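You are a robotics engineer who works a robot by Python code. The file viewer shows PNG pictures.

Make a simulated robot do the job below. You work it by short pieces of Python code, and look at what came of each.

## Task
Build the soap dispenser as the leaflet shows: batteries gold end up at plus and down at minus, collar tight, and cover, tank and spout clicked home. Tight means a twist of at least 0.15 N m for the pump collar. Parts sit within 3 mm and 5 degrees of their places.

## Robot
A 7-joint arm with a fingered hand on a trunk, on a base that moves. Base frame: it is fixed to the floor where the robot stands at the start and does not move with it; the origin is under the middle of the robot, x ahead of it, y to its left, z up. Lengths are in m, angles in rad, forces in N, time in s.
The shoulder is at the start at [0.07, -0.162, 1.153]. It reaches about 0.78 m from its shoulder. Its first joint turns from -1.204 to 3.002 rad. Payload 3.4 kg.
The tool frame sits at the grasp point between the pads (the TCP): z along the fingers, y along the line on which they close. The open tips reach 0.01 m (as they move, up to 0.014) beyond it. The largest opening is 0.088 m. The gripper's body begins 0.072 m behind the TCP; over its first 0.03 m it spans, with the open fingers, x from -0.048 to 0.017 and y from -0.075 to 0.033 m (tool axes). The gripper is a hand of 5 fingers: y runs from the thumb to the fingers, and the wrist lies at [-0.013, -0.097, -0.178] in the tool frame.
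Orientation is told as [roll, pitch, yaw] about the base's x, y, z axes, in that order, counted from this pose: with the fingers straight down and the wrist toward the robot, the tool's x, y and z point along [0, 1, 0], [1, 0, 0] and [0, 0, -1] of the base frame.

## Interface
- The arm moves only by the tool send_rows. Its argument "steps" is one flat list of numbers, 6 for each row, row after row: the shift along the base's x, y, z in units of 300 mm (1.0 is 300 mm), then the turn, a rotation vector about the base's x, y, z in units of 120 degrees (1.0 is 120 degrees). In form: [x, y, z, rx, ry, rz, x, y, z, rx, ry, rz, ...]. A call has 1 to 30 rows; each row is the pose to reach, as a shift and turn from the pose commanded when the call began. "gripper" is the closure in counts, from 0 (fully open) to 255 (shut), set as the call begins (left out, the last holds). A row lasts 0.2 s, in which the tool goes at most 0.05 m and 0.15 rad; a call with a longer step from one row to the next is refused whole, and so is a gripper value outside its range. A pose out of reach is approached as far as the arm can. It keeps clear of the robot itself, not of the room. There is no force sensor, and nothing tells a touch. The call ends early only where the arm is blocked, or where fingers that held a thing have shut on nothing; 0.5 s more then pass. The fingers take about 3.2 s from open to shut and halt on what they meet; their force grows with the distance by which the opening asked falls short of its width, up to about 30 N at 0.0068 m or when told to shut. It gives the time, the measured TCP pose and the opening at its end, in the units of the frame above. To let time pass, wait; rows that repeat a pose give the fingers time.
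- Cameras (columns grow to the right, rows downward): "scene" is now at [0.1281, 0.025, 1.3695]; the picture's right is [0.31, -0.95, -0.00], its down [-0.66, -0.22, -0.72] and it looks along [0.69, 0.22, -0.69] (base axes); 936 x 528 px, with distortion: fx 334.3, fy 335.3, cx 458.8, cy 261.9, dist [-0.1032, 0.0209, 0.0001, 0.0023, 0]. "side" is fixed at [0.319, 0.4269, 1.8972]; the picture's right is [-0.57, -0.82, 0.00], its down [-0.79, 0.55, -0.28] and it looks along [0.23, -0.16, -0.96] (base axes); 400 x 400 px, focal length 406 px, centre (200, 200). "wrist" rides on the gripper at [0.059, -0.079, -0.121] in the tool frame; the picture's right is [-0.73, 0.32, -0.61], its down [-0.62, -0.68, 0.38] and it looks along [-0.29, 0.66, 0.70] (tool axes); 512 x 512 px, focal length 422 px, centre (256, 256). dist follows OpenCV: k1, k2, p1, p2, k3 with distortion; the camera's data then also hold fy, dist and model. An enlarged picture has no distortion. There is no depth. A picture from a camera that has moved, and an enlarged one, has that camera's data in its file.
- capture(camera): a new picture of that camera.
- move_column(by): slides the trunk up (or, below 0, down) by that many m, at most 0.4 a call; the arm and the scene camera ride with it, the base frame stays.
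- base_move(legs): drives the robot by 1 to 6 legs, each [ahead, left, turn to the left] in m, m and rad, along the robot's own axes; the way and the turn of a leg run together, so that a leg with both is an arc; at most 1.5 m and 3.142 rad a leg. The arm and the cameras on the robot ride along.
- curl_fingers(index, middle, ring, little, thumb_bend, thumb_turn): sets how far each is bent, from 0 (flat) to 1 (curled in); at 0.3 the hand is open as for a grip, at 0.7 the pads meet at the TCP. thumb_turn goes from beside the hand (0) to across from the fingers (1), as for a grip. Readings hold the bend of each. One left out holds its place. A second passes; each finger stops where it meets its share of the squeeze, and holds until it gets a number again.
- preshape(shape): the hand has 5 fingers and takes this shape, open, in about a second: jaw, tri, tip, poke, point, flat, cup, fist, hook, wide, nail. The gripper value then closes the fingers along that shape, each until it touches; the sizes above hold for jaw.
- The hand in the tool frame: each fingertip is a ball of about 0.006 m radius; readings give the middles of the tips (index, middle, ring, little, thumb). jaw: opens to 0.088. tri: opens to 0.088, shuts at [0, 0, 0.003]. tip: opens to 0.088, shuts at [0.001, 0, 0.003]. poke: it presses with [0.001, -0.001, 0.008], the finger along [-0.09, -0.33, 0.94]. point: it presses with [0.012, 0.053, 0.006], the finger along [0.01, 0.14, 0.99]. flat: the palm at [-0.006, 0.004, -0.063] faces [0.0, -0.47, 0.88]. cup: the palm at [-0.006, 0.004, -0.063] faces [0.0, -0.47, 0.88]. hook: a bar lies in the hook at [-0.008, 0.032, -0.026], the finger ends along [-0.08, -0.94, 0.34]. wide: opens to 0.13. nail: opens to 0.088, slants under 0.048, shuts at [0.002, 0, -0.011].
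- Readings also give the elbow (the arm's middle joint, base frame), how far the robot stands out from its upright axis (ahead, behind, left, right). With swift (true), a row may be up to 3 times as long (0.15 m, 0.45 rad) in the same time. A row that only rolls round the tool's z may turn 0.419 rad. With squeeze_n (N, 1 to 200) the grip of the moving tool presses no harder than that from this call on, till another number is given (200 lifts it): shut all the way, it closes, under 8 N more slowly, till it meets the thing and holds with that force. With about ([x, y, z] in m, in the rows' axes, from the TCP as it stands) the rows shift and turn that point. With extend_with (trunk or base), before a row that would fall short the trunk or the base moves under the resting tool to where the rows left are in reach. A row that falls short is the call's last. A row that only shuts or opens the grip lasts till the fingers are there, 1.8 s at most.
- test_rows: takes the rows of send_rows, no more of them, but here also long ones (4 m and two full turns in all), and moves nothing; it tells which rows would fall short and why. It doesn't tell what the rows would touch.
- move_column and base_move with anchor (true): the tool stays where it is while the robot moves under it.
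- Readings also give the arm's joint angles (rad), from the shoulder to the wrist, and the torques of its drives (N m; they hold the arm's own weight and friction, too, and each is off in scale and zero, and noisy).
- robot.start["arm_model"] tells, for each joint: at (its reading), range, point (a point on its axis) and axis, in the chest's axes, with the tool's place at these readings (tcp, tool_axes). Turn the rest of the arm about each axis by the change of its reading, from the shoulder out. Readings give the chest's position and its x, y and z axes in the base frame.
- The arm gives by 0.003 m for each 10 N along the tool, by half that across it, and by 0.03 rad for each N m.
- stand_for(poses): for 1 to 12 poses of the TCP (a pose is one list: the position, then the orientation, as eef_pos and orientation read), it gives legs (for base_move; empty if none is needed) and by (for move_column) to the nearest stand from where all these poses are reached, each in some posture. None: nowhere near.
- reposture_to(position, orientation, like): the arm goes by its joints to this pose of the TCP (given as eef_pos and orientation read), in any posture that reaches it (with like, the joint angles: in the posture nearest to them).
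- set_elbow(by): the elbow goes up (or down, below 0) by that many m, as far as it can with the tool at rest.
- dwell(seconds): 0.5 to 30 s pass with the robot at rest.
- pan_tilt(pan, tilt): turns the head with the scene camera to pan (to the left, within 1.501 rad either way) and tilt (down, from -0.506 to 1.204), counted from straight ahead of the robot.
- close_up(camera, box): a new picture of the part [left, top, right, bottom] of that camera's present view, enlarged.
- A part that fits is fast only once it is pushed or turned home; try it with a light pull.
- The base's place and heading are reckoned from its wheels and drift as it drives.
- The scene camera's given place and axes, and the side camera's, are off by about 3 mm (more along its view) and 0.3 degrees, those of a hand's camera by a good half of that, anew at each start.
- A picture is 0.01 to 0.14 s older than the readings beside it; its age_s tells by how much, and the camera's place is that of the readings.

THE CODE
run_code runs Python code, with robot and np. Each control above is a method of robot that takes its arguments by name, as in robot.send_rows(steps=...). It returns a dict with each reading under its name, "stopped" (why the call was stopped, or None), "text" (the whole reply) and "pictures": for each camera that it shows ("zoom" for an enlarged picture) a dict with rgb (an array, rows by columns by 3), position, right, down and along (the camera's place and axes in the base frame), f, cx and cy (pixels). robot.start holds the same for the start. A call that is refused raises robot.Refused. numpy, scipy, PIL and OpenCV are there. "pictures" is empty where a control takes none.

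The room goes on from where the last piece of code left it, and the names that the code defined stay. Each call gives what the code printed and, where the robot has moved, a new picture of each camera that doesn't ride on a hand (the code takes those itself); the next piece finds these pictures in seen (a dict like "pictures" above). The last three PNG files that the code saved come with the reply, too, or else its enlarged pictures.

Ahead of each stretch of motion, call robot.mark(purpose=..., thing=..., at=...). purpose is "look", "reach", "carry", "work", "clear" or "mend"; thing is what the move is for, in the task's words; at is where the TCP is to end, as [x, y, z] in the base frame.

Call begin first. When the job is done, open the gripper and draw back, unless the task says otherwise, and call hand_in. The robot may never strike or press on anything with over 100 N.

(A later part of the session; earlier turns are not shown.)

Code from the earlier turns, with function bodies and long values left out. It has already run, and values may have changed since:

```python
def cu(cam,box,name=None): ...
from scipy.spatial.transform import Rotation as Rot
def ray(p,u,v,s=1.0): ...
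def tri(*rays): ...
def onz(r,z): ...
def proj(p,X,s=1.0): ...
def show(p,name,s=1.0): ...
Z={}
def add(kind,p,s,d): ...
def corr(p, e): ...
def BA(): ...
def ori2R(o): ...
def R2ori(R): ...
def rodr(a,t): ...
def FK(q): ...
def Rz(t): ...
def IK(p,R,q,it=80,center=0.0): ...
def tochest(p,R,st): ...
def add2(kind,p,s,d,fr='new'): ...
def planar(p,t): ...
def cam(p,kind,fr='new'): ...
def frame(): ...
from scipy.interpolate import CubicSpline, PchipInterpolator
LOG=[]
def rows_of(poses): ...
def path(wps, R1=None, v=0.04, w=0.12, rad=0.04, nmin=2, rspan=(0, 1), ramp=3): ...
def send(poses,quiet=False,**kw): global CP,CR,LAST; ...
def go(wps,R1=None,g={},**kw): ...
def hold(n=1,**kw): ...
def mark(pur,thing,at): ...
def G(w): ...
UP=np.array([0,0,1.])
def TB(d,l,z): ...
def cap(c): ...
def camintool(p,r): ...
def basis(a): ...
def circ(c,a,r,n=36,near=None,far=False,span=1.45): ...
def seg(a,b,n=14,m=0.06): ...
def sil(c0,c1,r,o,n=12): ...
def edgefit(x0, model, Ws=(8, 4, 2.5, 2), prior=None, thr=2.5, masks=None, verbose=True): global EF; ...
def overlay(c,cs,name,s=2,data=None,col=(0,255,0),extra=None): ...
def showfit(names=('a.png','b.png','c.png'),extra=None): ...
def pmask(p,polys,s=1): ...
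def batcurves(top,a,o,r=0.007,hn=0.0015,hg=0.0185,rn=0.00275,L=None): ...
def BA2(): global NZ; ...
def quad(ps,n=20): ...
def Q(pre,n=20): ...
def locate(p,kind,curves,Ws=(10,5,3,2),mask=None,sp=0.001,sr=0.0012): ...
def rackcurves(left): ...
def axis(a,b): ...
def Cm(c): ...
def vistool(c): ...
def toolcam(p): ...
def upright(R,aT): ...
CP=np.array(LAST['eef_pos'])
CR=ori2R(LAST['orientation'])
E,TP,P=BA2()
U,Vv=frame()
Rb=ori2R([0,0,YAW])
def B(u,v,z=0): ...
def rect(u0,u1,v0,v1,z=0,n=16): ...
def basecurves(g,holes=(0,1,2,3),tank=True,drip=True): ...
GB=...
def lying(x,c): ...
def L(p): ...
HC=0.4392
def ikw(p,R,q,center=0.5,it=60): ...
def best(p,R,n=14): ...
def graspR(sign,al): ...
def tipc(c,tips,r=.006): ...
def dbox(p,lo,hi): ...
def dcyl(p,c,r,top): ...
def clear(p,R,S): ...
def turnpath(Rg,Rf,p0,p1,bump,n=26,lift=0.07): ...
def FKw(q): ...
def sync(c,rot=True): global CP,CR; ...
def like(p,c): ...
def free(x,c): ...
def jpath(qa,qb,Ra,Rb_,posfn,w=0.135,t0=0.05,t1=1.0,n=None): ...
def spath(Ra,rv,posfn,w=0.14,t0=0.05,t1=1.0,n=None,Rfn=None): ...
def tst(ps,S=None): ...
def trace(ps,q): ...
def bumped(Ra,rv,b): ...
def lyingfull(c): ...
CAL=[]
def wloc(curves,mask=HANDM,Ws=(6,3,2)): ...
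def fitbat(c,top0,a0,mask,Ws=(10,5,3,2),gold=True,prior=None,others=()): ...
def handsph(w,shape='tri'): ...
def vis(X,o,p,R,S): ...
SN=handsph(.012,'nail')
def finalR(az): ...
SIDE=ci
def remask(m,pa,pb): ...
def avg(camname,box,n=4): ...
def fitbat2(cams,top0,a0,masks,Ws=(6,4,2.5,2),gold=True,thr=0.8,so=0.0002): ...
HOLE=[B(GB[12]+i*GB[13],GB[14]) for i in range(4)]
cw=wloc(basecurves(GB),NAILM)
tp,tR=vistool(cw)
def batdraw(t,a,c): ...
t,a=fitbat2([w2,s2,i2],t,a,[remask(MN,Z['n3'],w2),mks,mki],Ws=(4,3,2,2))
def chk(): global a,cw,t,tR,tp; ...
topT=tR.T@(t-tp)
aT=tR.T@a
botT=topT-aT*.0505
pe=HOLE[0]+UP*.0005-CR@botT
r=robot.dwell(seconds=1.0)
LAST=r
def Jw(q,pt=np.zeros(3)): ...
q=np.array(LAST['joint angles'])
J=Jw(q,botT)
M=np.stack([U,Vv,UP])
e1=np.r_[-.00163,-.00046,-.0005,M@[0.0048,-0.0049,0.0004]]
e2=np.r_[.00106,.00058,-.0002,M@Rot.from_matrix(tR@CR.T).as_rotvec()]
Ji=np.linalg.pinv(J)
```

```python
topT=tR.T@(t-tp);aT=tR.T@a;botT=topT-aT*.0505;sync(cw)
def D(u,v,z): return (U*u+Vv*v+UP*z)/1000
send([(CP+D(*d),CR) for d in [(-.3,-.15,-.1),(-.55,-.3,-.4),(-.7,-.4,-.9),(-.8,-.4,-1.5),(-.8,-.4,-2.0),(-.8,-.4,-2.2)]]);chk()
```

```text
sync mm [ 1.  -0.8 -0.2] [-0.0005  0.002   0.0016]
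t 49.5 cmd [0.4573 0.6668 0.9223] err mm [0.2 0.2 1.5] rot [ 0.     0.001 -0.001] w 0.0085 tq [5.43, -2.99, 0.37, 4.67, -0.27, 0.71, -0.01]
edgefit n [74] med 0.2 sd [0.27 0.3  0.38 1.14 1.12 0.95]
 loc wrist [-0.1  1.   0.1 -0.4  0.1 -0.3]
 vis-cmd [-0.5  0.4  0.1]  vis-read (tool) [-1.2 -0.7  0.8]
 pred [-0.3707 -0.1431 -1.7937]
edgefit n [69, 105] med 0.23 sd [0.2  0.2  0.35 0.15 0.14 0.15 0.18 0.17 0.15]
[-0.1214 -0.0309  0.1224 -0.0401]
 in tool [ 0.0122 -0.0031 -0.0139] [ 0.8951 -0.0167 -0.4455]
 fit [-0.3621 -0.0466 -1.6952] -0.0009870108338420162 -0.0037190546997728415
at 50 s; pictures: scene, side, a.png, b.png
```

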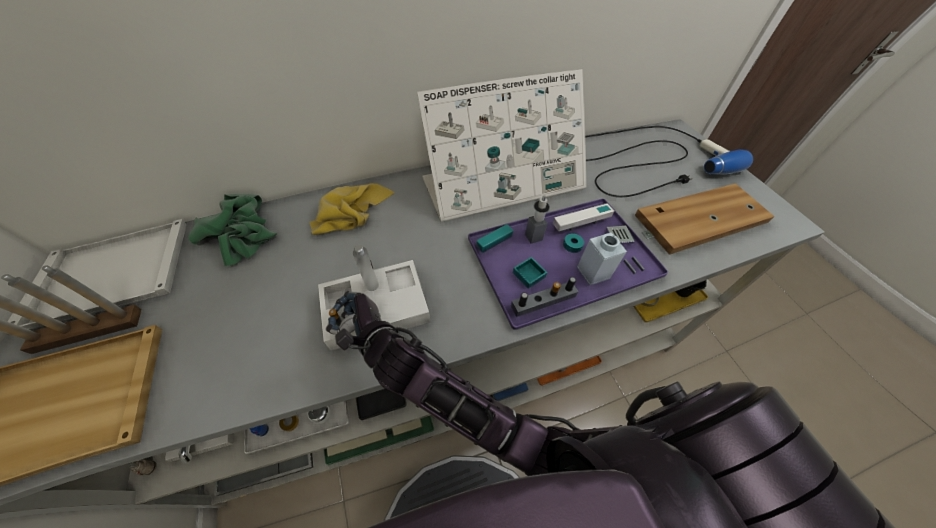

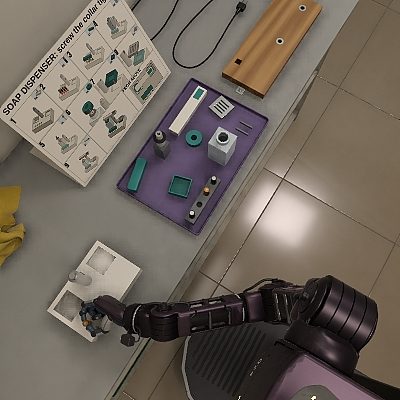

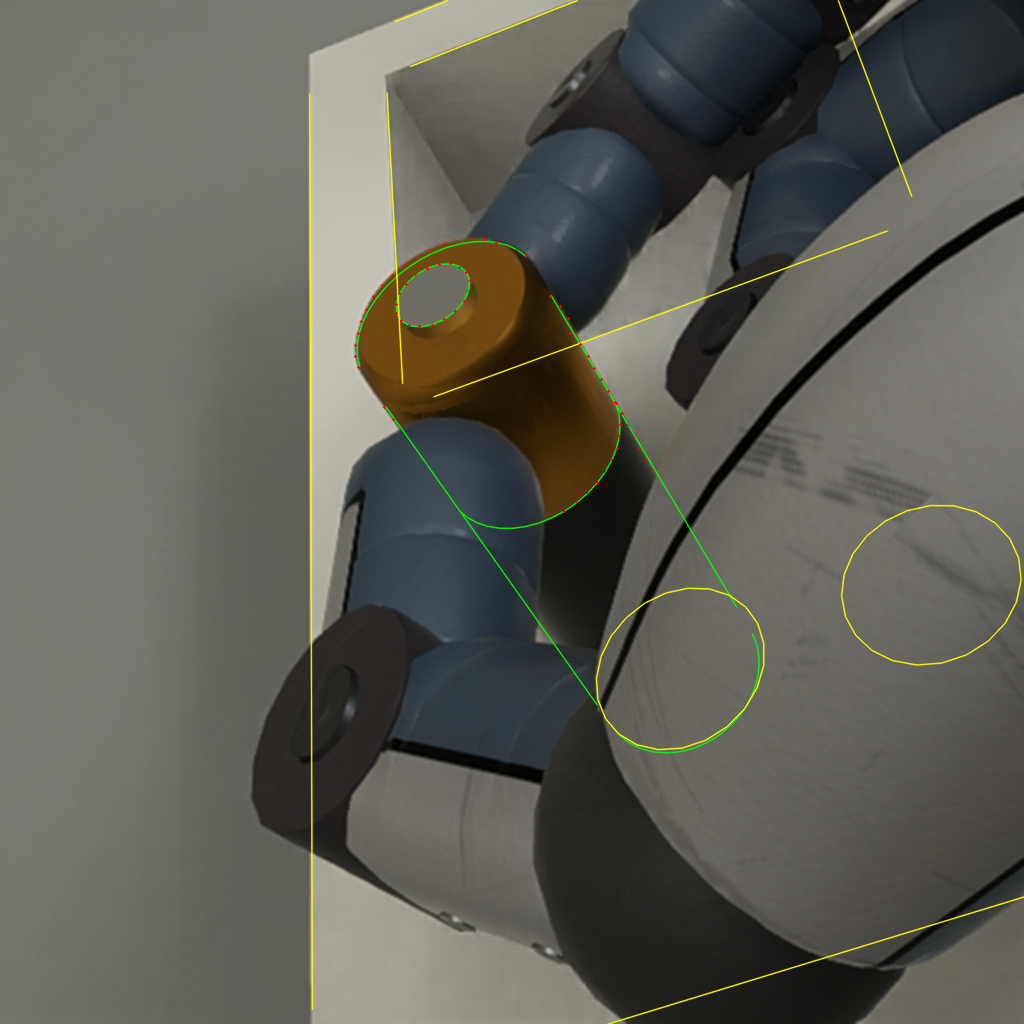

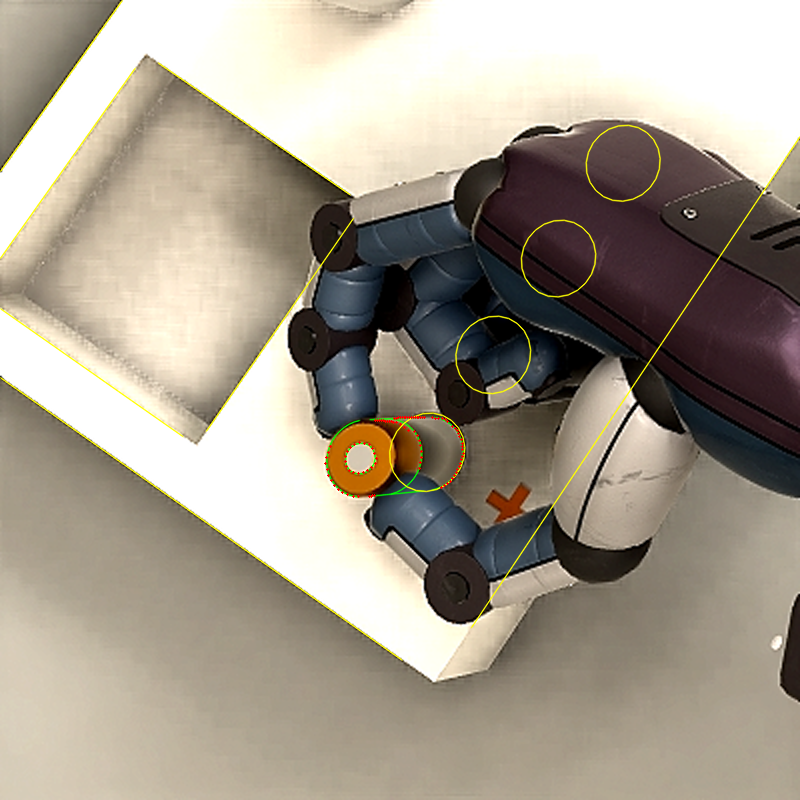

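```python
cl=clear(tp,tR,SN);print(cl)
dz=min(12,cl['base'][0]-0.5)
go([CP+D(0.1,0,-dz)],v=0.002);chk()
assert L(t-a*.0505)[2]<-6
mark('clear','battery (gold end up)',CP+UP*.06)
r=hold(3,gripper=G(0.028));print(r['fingertips'])
s=cu('scene',[300,280,400,345],'c.png')
```

```text
{'table': (46.6, 53), 'base': (5.4, 53), 'post': (34.3, 4)}
t 50.6 cmd [0.4573 0.6667 0.9174] err mm [-0.3  2.   1.4] rot [ 0.     0.001 -0.001] w 0.0085 tq [4.75, -2.26, 0.47, 4.51, -0.32, 0.78, 0.03]
edgefit n [92] med 0.17 sd [0.26 0.28 0.37 1.13 1.12 0.88]
 loc wrist [ 1.3  1.5  0.4 -0.6  0.6  0.4]
 vis-cmd [-0.4 -0.3 -0.2]  vis-read (tool) [-2.5  0.1 -1.4]
 pred [ 0.4753 -0.2483 -7.0159]
edgefit n [68, 106] med 0.27 sd [0.2  0.2  0.34 0.17 0.16 0.15 0.18 0.17 0.15]
[-0.1293 -0.0448  0.1413 -0.0318]
 in tool [ 0.0122 -0.0031 -0.0139] [ 0.8939 -0.0143 -0.448 ]
 fit [ 0.2636 -0.1858 -6.9267] 0.0029662161119821634 -0.004547253894154953
t 52.3 cmd [0.4573 0.6667 0.9174] err mm [-0.2  1.9  1.5] rot [ 0.     0.001 -0.001] w 0.0291 tq [4.99, -2.84, 0.32, 4.56, -0.29, 0.68, -0.03]
[[0.0009, 0.0199, -0.0114], [-0.0073, -0.003, -0.0404], [-0.0207, -0.0058, -0.047], [-0.0308, -0.0059, -0.0525], [0.001, -0.021, -0.0123]]
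at 52 s; pictures: scene, side, a.png, b.png, c.png
```

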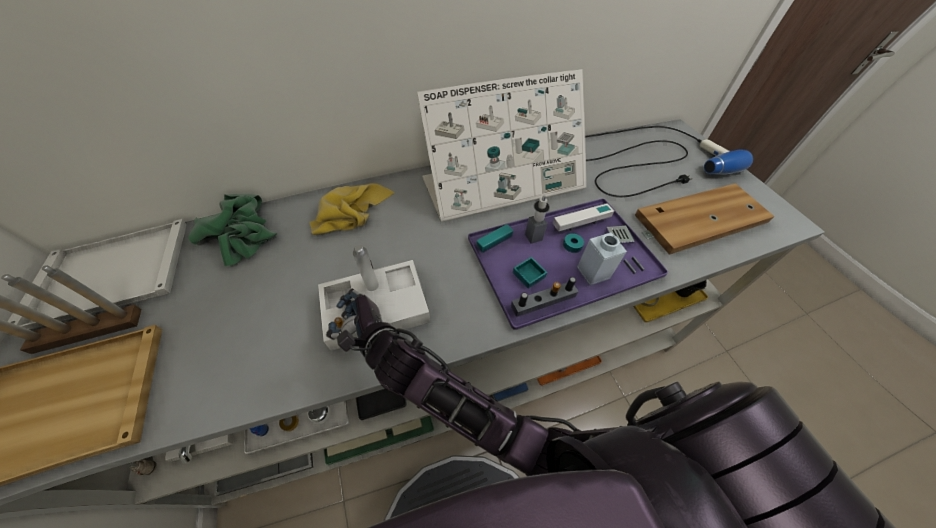

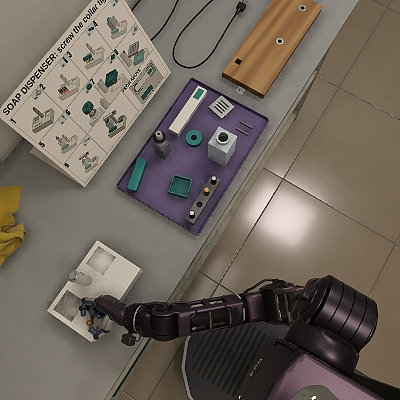

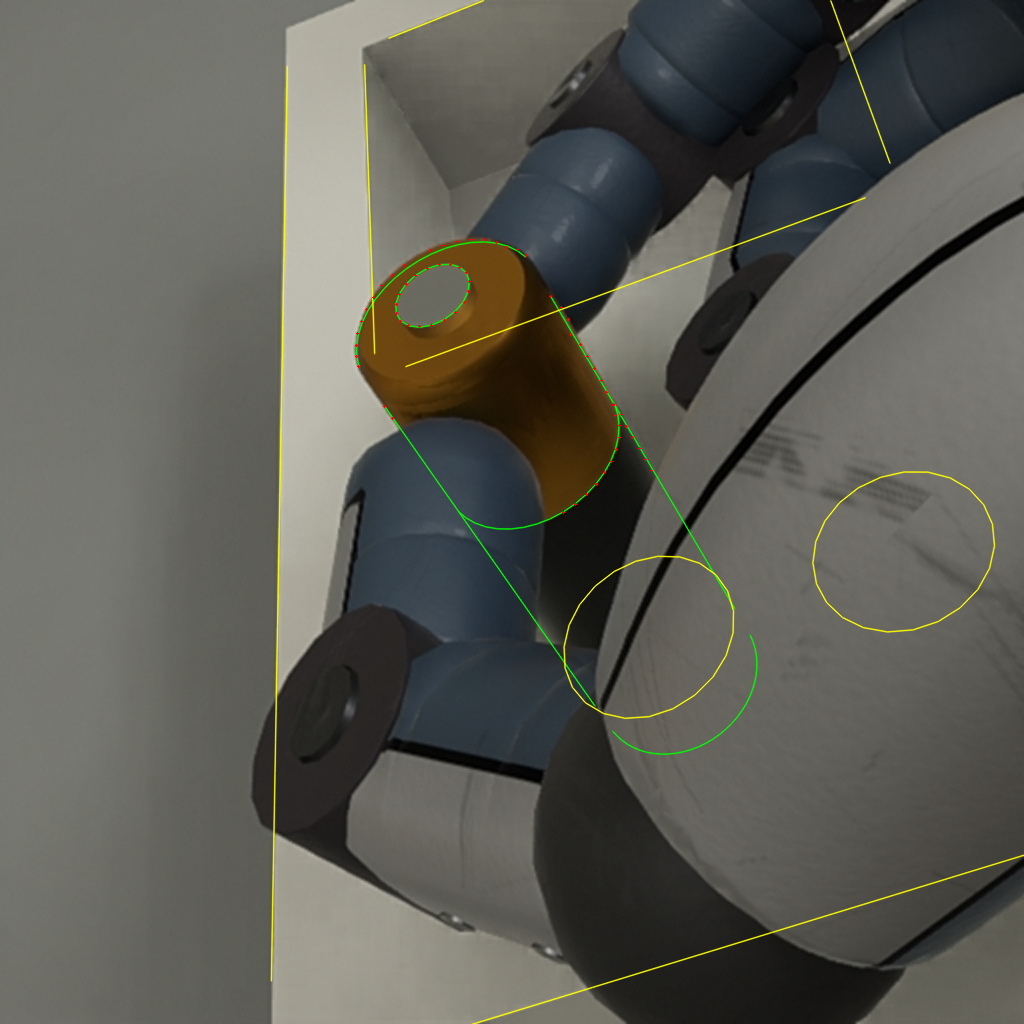

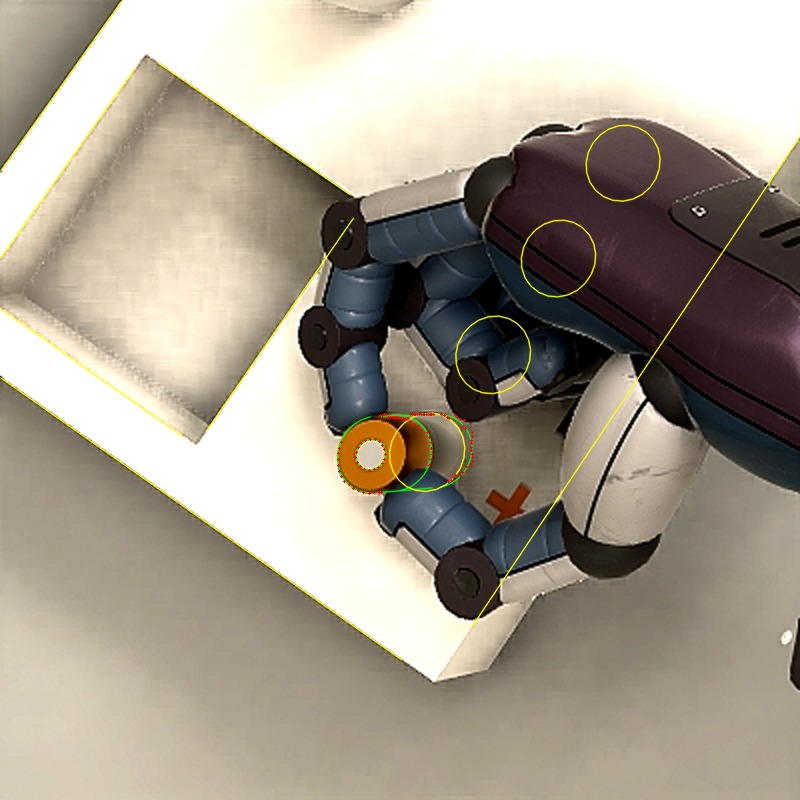

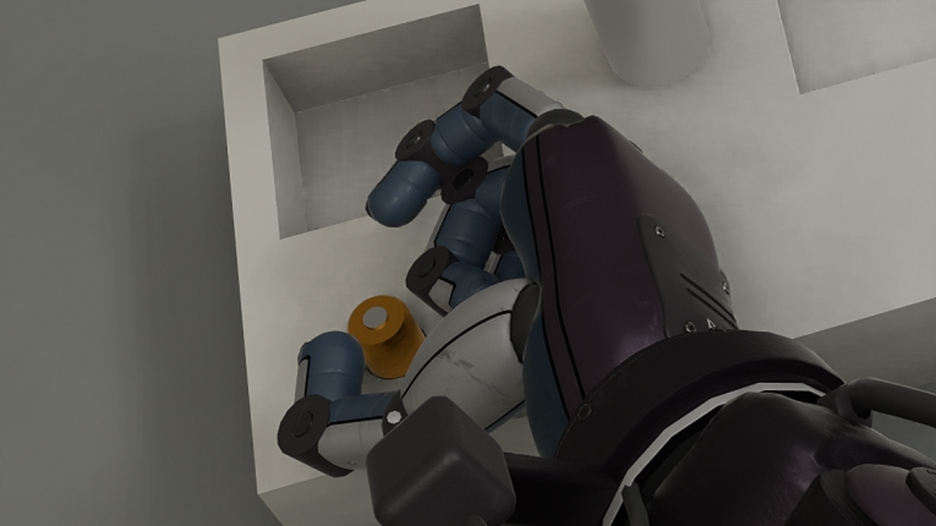

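```python
c6=locate(Z['s6'],'scene',basecurves(GB),Ws=(6,3,2),mask=pmask(Z['s6'],[[(340,0),(430,0),(450,70),(560,25),(936,0),(936,360),(790,330),(720,210),(670,280),(580,320),(470,260),(410,170)]]))
i6=like(Z['i6'],SIDE);w6=like(Z['n6'],CAL[1][1]);p6,R6=vistool(w6)
for k,(a_,b_,c_) in dict(index=((475,230),(593,518),(548,255)),thumb=((529,267),(690,503),(452,520))).items():
    X,e=tri(ray(c6,*a_),ray(i6,*b_,2.5),ray(w6,*c_,2));print(k,R6.T@(X-p6),e)
A=[];bb=[]
for w_,c_,ep,eo in CAL:
    tp_,tR_=vistool(c_);tp2,_=vistool(corr(w_,E['wrist']));print(((tp_-ep)*1000).round(1),((tp_-tp2)*1000).round(1))
s=cu('scene',[300,270,420,350]);cs=locate(s,'scene',basecurves(GB),Ws=(8,4,2))
x=edgefit([*(HOLE[0]+UP*.018)],lambda x:[(c,[circ(x,UP,.0028,20),circ(x-UP*.0025,UP,.007,near=c['position'],far=True)]) for c in (cs,like(cu('side',[55,285,122,352]),SIDE))]);print(L(x)-L(HOLE[0]))
tgt=P['b1']+UP*.03
pf=PchipInterpolator([0,.22,.8,1],[CP,CP+UP*.055-Vv*.01,tgt+UP*.04-U*.04,tgt])
ps=spath(CR.copy(),Rot.from_matrix(Rb@CR.T).as_rotvec(),pf,t0=.15,t1=.95);tst(ps,handsph(.028,'nail'));trace(ps,np.array(LAST['joint angles']))
```

```text
edgefit n [265] med 0.01 sd [0.53 0.55 0.41 0.82 0.82 0.61]
 loc scene [-0.2  0.1 -0.  -0.3  0.   0.3]
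index [ 0.0037  0.0084 -0.0102] 0.0015157412167666213
thumb [ 0.0035 -0.0151 -0.0122] 0.0017756342443575714
[-3.2  3.7 -0.5] [-2.8  1.9 -0.5]
[ 0.5  1.2 -0.5] [0.5 0.8 1.2]
[ 1.2 -1.1 -1.3] [ 0.9 -1.  -0.8]
[ 0.4 -0.9 -2.1] [ 0.1 -0.2 -0.5]
[ 0.6 -1.  -1.4] [ 0.2 -0.7 -0.3]
[ 0.6 -1.1 -1.4] [ 0.2 -0.8 -0.3]
[-0.7  0.2 -1.4] [-0.6  0.2 -0.8]
[-0.  -2.3 -1.6] [-0.4 -0.9 -1.9]
edgefit n [232] med 0.01 sd [0.54 0.53 0.29 0.81 0.8  0.49]
 loc scene [-0.2 -0.1 -0.  -0.6  0.1  0.4]
edgefit n [40, 40] med 0.24 sd [0.14 0.14 0.33]
[ 0.0374  0.2739 16.4585]
19 every row is in reach [(47.0, 53), (5.8, 53), (22.1, 4)]
[ 0.05  0.09 -0.69  1.87 -0.36 -0.73  1.77] 0.0
[ 0.1   0.1  -0.71  2.04 -0.29 -0.95  1.69] 0.0
[ 0.21  0.22 -0.73  2.18 -0.11 -1.24  1.51] 0.0
[ 0.21  0.59 -0.58  2.39  0.21 -1.36  1.36] 0.0
[ 0.08  1.04 -0.38  2.44  0.52 -1.22  1.24] 0.0
[ 0.08  1.21 -0.38  2.39  0.59 -1.2   1.07] 0.0
[ 0.06  1.2  -0.44  2.32  0.52 -1.16  0.99] 0.0
at 52 s; pictures: scene, side, 330_zoom.png, 331_zoom.png, 332_zoom.png
```

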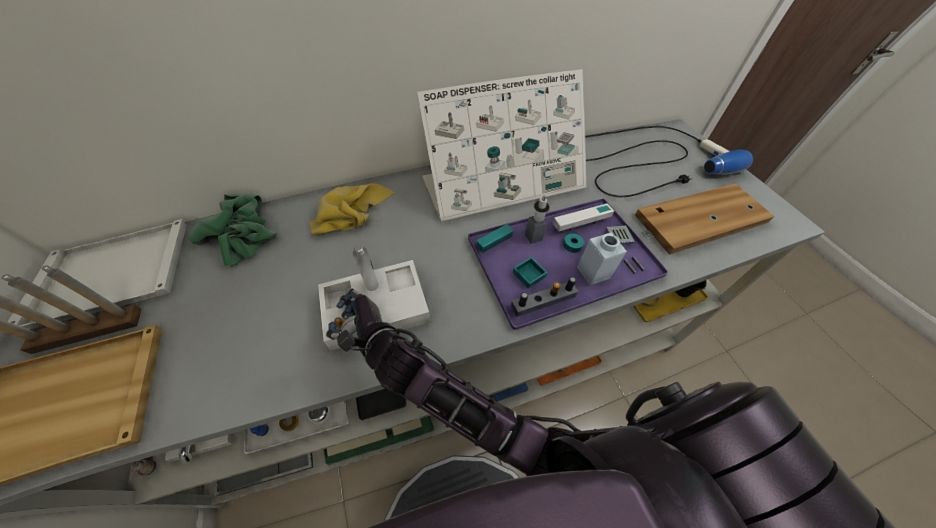

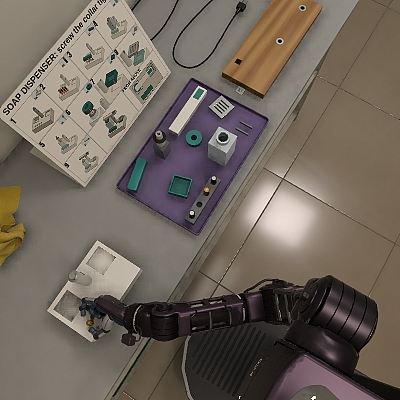

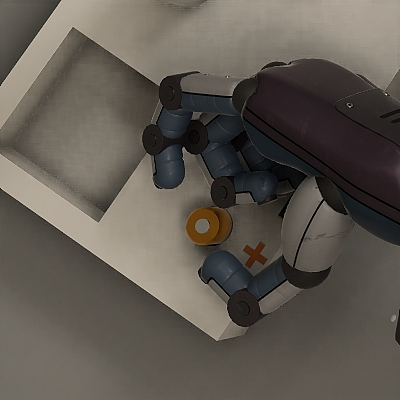

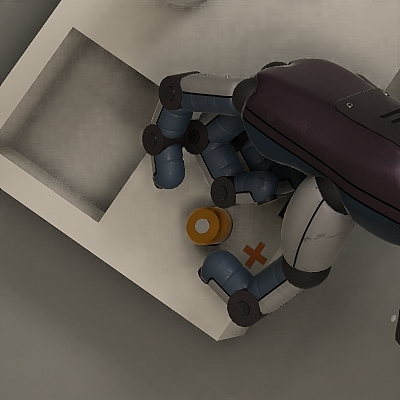

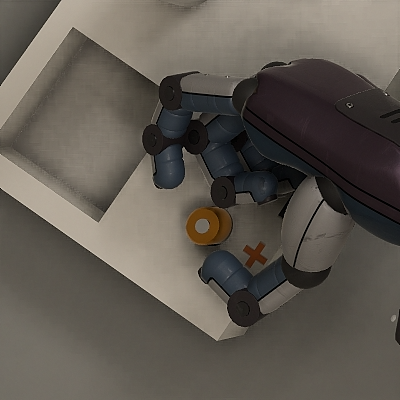

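```python
GT=np.array([0.0015,-0.002,-0.005])   # battery top in the tool frame at the grip
mark('reach','battery (gold end down)',P['b1']-Rb@GT)
tgt=P['b1']-Rb@GT+UP*.05
pf=PchipInterpolator([0,.22,.8,1],[CP,CP+UP*.055-Vv*.01,tgt+UP*.028-U*.05,tgt])
ps=spath(CR.copy(),Rot.from_matrix(Rb@CR.T).as_rotvec(),pf,t0=.15,t1=.95)
r=send(ps);print(r['joint angles'])
r=robot.preshape(shape='tip')
r=go([CP-UP*.028],v=0.005,g=dict(gripper=G(0.026)));print(r['fingertips'],r['bend'])
RH=[np.r_[P[b][:2],P['rFL'][2]] for b in ('b1','b2','b3','b4')]
def rackcurves(left): return Q('r',50)+Q('tri',12)+[circ(P[b],UP,0.005 if b in('b1','b4') else .0028,20) for b in left]
cw=wloc(rackcurves(['b1','b4']));showfit()
Z['t1']=cu('wrist',[110,240,320,450]);c=toolcam(Z['t1']);overlay(c,tipc(c,r['fingertips']),'b.png')
```

```text
t 56.3 cmd [0.54   0.3129 0.9524] err mm [-1.2  0.7  1.4] rot [-0.001 -0.001  0.004] w 0.0291 tq [4.58, 8.44, 3.91, 1.76, -0.48, 0.25, 0.05]
[0.215, 1.295, -0.593, 2.347, 0.56, -1.152, 1.068]
t 59.3 cmd [0.54   0.3129 0.9244] err mm [-1.   1.4  1.9] rot [-0.002 -0.003  0.002] w 0.028 tq [4.51, 7.78, 3.79, 1.96, -0.42, 0.32, -0.01]
[[0.0002, 0.0194, 0.0029], [-0.007, -0.003, -0.0388], [-0.0212, -0.0062, -0.0459], [-0.0304, -0.0074, -0.0518], [0.0007, -0.0185, 0.0017]] [0.58, 0.93, 0.95, 0.96, 0.57, 1.0]
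edgefit n [126] med 0.22 sd [0.26 0.23 0.26 1.13 1.14 1.01]
 loc wrist [-0.8 -0.6  1.2  0.3 -0.3  0.5]
 vis-cmd [ 0.3 -0.1  0.2]  vis-read (tool) [-1.9  0.6  1.6]
at 59 s; pictures: scene, side, a.png, b.png
```

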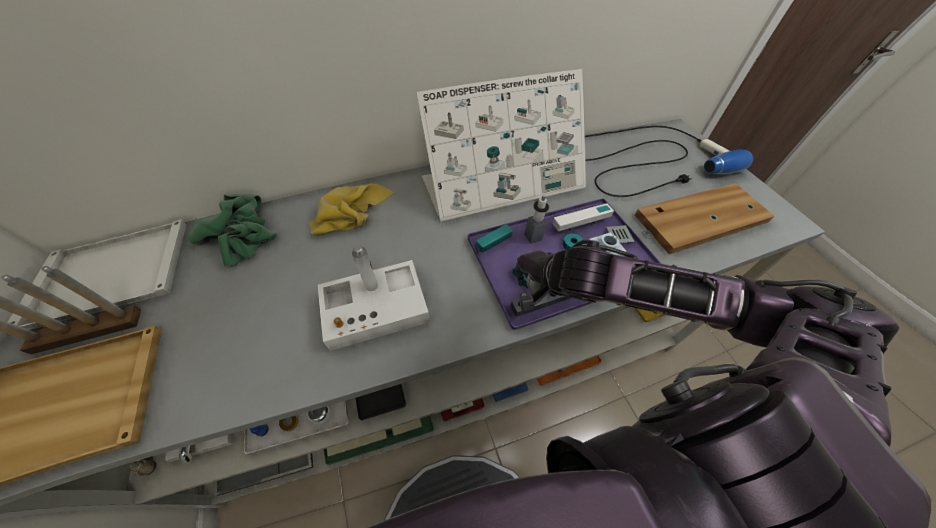

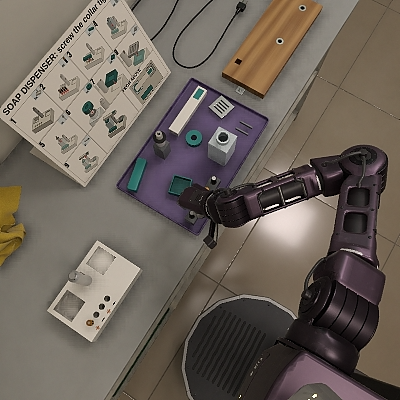

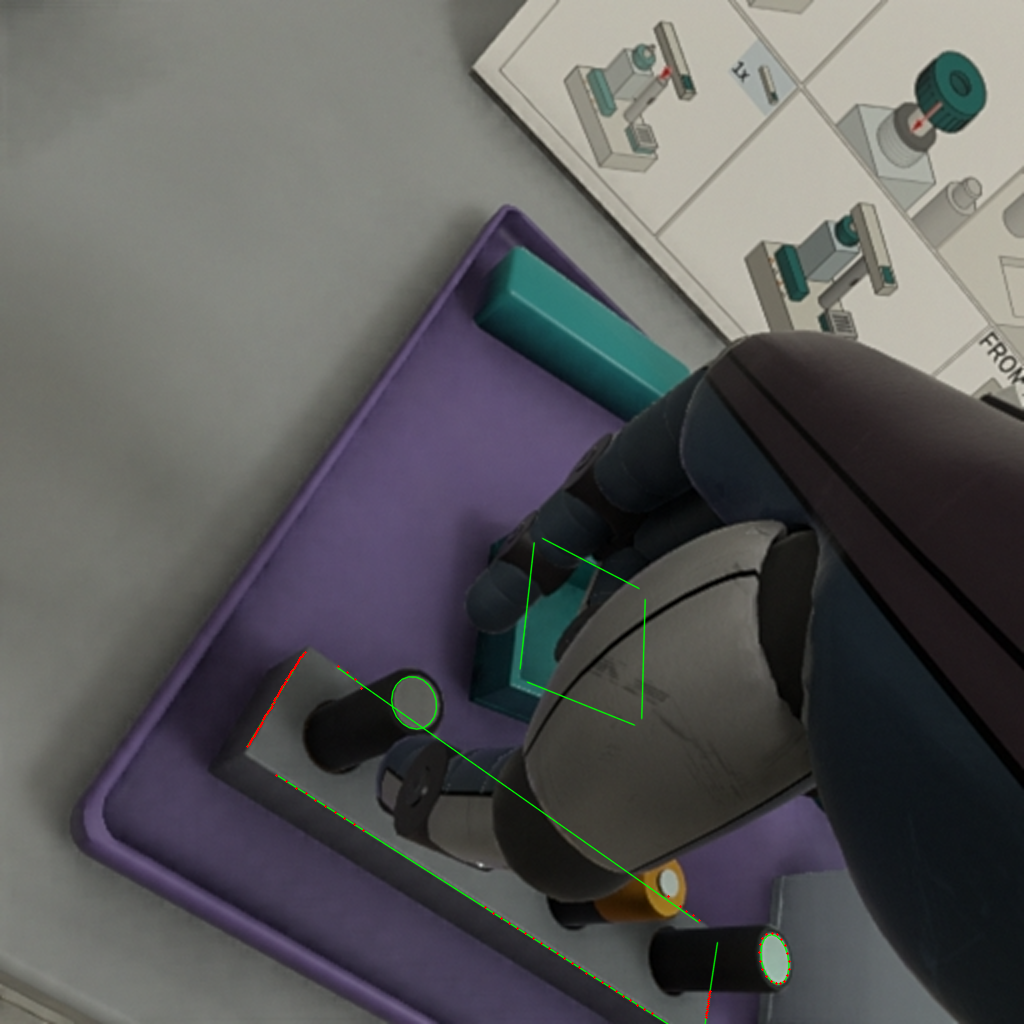

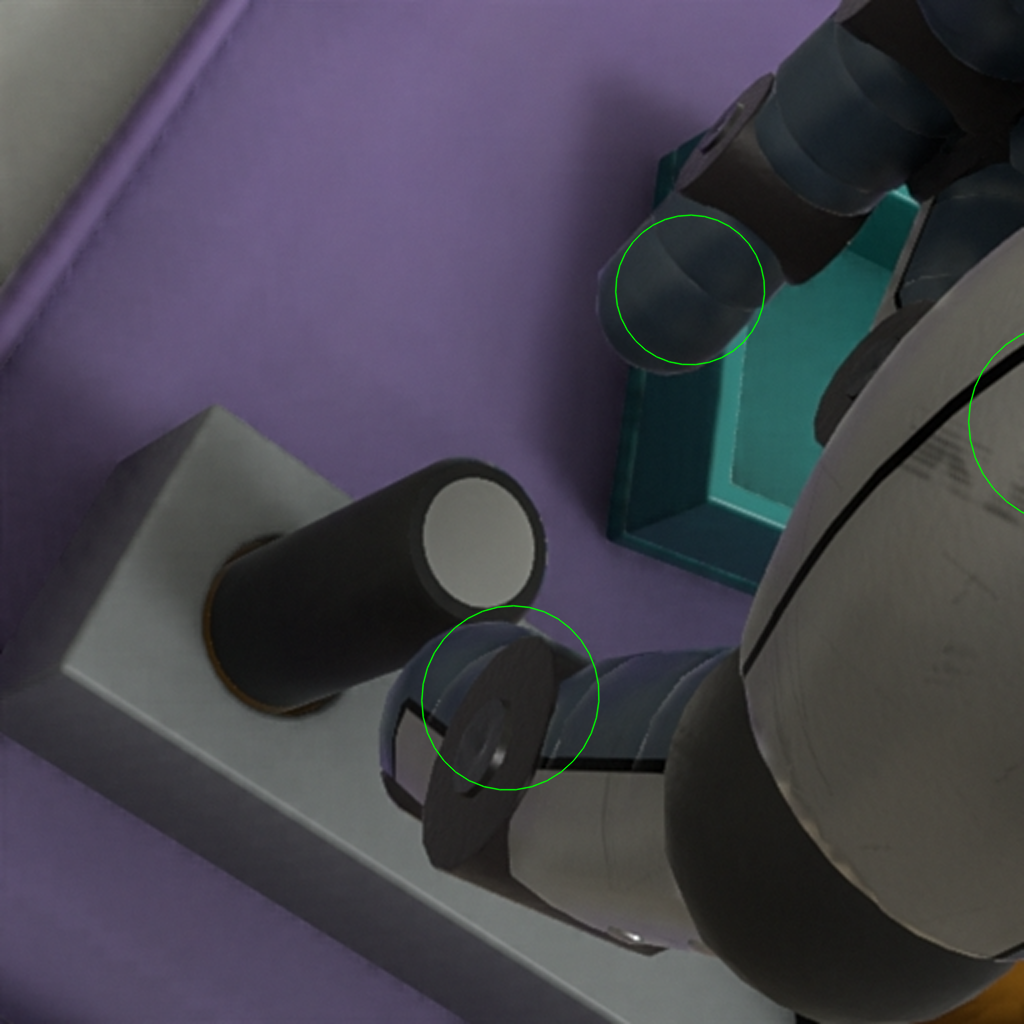

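```python
TIPM=[[(365,780),(395,735),(520,735),(550,640),(465,635),(455,590),(560,480),(740,320),(850,330),(1024,390),(1024,1024),(930,1024),(800,800),(620,900),(540,900),(390,850)]]
GT=np.array([0.0018,-0.002,-0.005])
sync(cw);go([P['b1']-Rb@GT],Rb,v=0.007)
cw=wloc(rackcurves(['b1','b4']),TIPM);tp,tR=vistool(cw);e=tR.T@(P['b1']-tp)-GT;print(e*1000)
assert abs(e[0])<0.001
r=hold(3,gripper=255,squeeze_n=5);print(r['fingertips'],r['bend'])
Z['t2']=cu('wrist',[130,260,330,460]);show(Z['t2'],'a.png',2)
mark('carry','battery (gold end down)',HOLE[1]+UP*.02)
r=go([CP+UP*0.03],v=0.009);print(r['fingertips'])
Z['t3']=avg('wrist',[130,260,330,460],2);show(Z['t3'],'b.png',2)
Z['s3']=avg('scene',[485,265,585,325],2);show(Z['s3'],'c.png')
```

```text
sync mm [ 0.3 -0.1  0.2] [ 0.0015 -0.0023  0.0023]
t 60.8 cmd [0.5401 0.3126 0.9024] err mm [-0.3  1.2 -0. ] rot [-0.002 -0.003  0.002] w 0.0283 tq [4.31, 7.82, 3.54, 2.25, -0.47, 0.31, 0.05]
edgefit n [143] med 0.24 sd [0.22 0.2  0.25 1.11 1.12 0.98]
 loc wrist [-0.1  0.3  1.   0.3  0.4 -0.5]
 vis-cmd [ 0.6  0.6 -0.4]  vis-read (tool) [-0.8  0.6  0.4]
[-0.3445 -0.7727 -0.4124]
t 62.7 cmd [0.5401 0.3126 0.9024] err mm [-0.4  1.2  0.3] rot [-0.002 -0.003  0.002] w 0.0102 tq [4.77, 7.99, 3.65, 2.26, -0.34, 0.24, 0.01]
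[[0.0006, 0.0097, 0.0033], [-0.0066, -0.0029, -0.0451], [-0.0209, -0.0056, -0.0511], [-0.0304, -0.0067, -0.0557], [-0.0008, -0.012, 0.0023]] [0.66, 0.97, 0.99, 1.0, 0.65, 1.0]
t 64.3 cmd [0.5401 0.3126 0.9324] err mm [-0.8  0.4  0.9] rot [-0.001  0.006  0.003] w 0.0102 tq [5.34, 8.43, 3.78, 2.08, -0.37, 0.28, -0.05]
[[0.0006, 0.0097, 0.0033], [-0.0065, -0.0018, -0.0481], [-0.0215, -0.004, -0.0531], [-0.0307, -0.0051, -0.0571], [-0.0008, -0.012, 0.0023]]
at 64 s; pictures: scene, side, a.png, b.png, c.png
```

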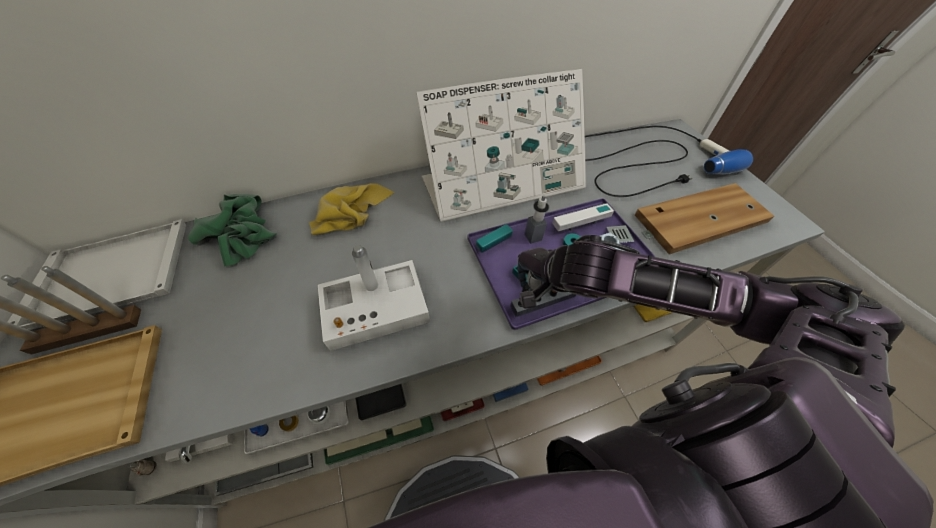

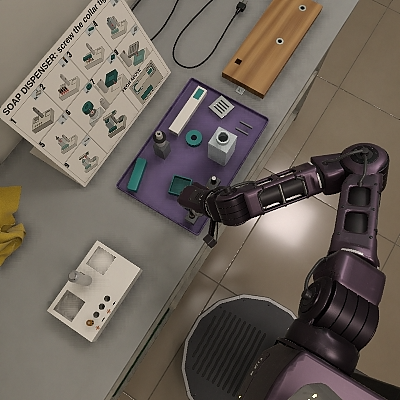

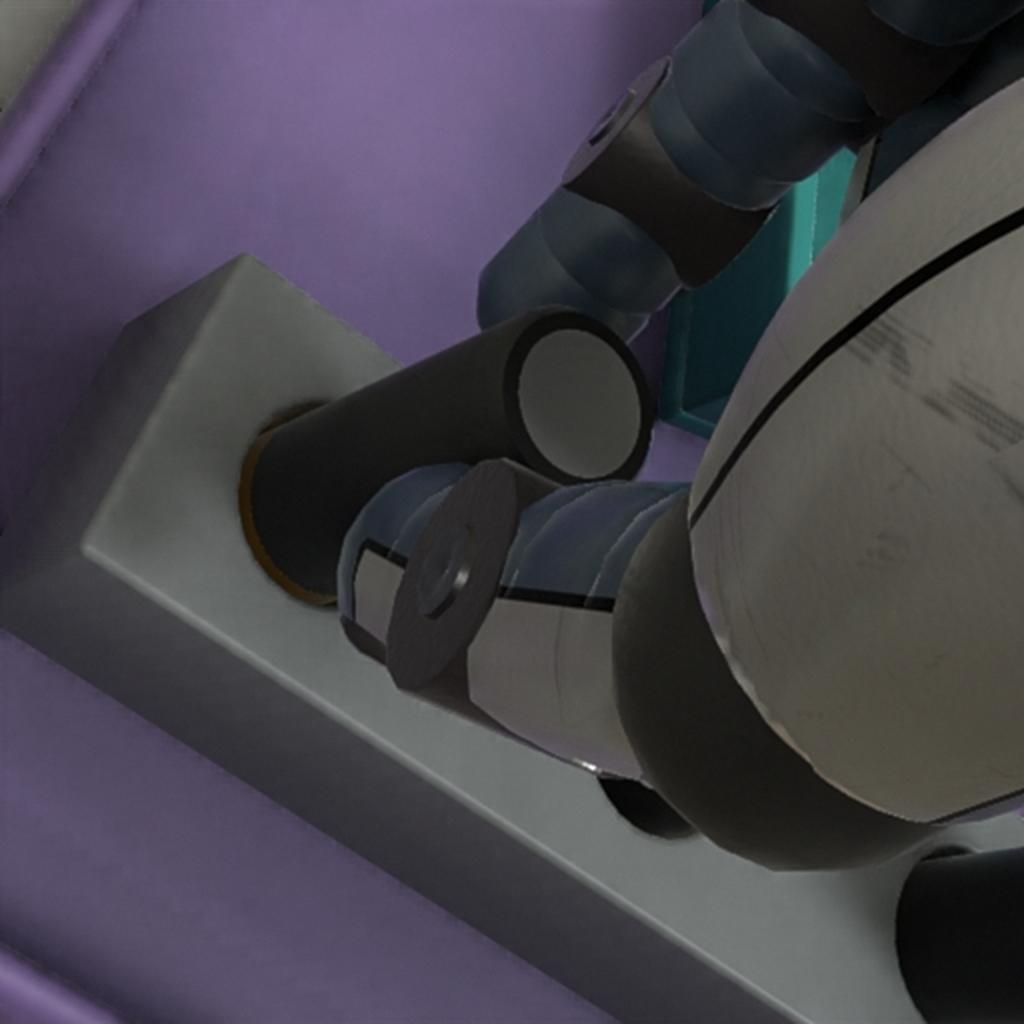

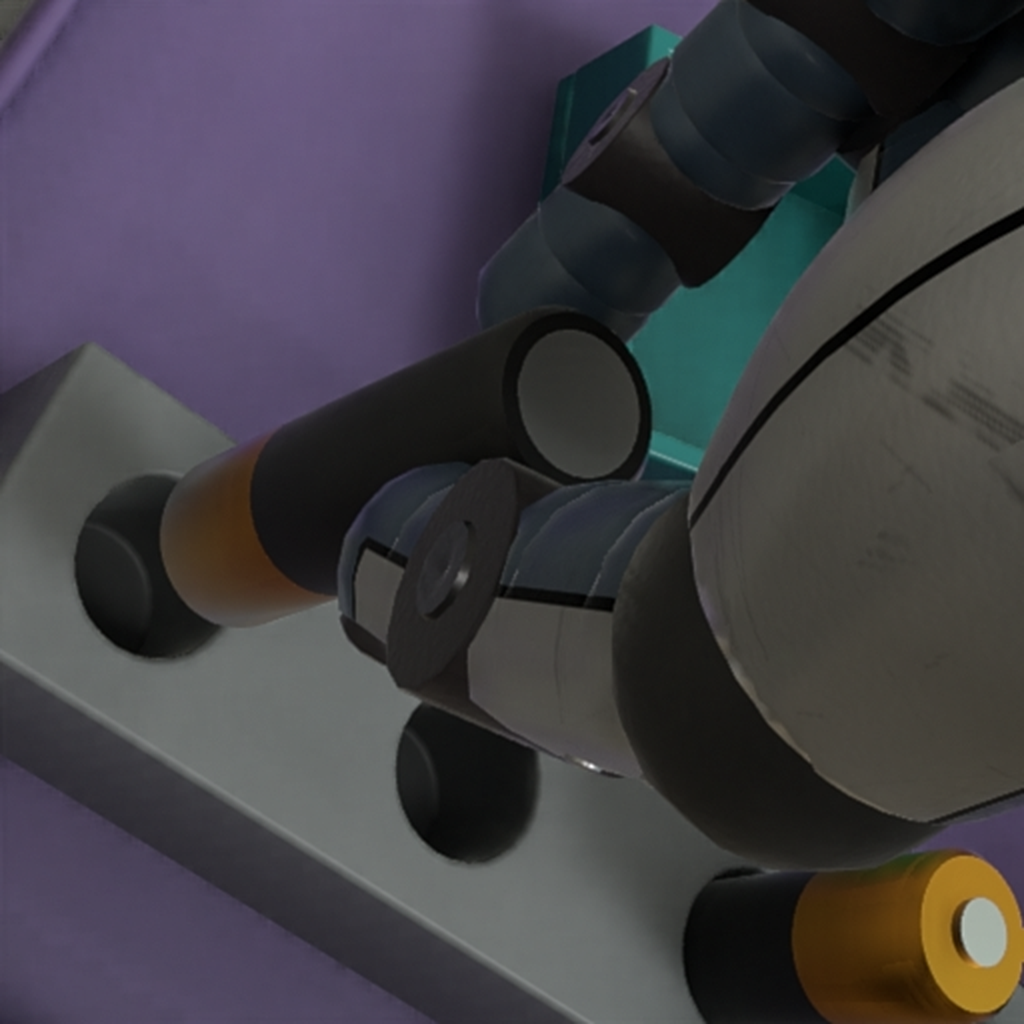

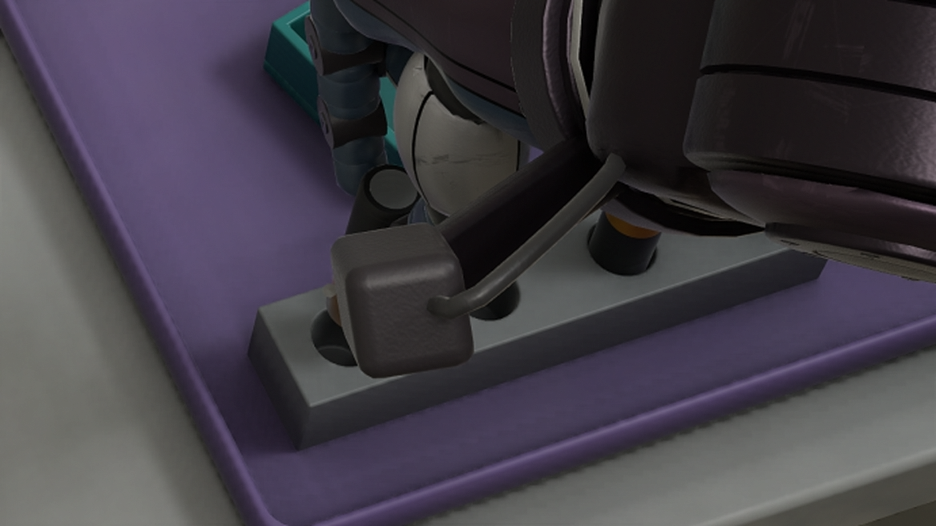

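```python
c=toolcam(Z['t3'])
MT=pmask(c,[[(330,580),(350,510),(400,465),(500,450),(560,478),(640,476),(690,476),(740,350),(1024,60),(1024,830),(800,880),(380,690)]],2)
t,a=fitbat2([c],GT+e,[0,0,-1],[MT],Ws=(8,4,2.5,2),gold=False,so=1e-5);print(t,a,t-a*.05,' at rack level',t-a*.033,tR.T@(RH[0]-tp),GT+e);showfit()
topT,aT=t,a;botT=topT-aT*.049
R1=upright(Rb,aT);tg=HOLE[1]+UP*0.006-R1@botT
ps=path([CP+UP*0.05,tg+UP*0.04,tg+UP*.004],R1,v=0.035,rad=[0.035,.018]);ps+=[(tg+UP*z,R1) for z in (.0015,0)]
tst(ps,handsph(.012,'tip'));print([L(p+R@botT).round() for p,R in ps])
```

```text
edgefit n [124] med 0.23 sd [0.2  0.27 0.4  0.11 0.14 0.01 0.01]
[-0. -0.]
[ 0.0012 -0.0032 -0.0061] [-0.0051 -0.0095 -0.9999] [ 0.0015 -0.0027  0.0439]  at rack level [ 0.0014 -0.0028  0.0269] [ 0.0015 -0.0028  0.0273] [ 0.0015 -0.0028 -0.0054]
17 every row is in reach [(79.2, 9), (38.0, 9), (24.2, 25)]
[array([385., -34.,   6.]), array([384., -34.,  25.]), array([367., -30.,  46.]), array([336., -25.,  48.]), array([304., -19.,  48.]), array([272., -13.,  48.]), array([240.,  -7.,  48.]), array([208.,  -1.,  47.]), array([177.,   5.,  47.]), array([145.,  11.,  47.]), array([113.,  16.,  46.]), array([81., 22., 46.]), array([57., 27., 36.]), array([56., 27., 18.]), array([56., 27., 10.]), array([56., 27.,  7.]), array([56., 27.,  6.])]
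at 64 s; pictures: scene, side, a.png
```

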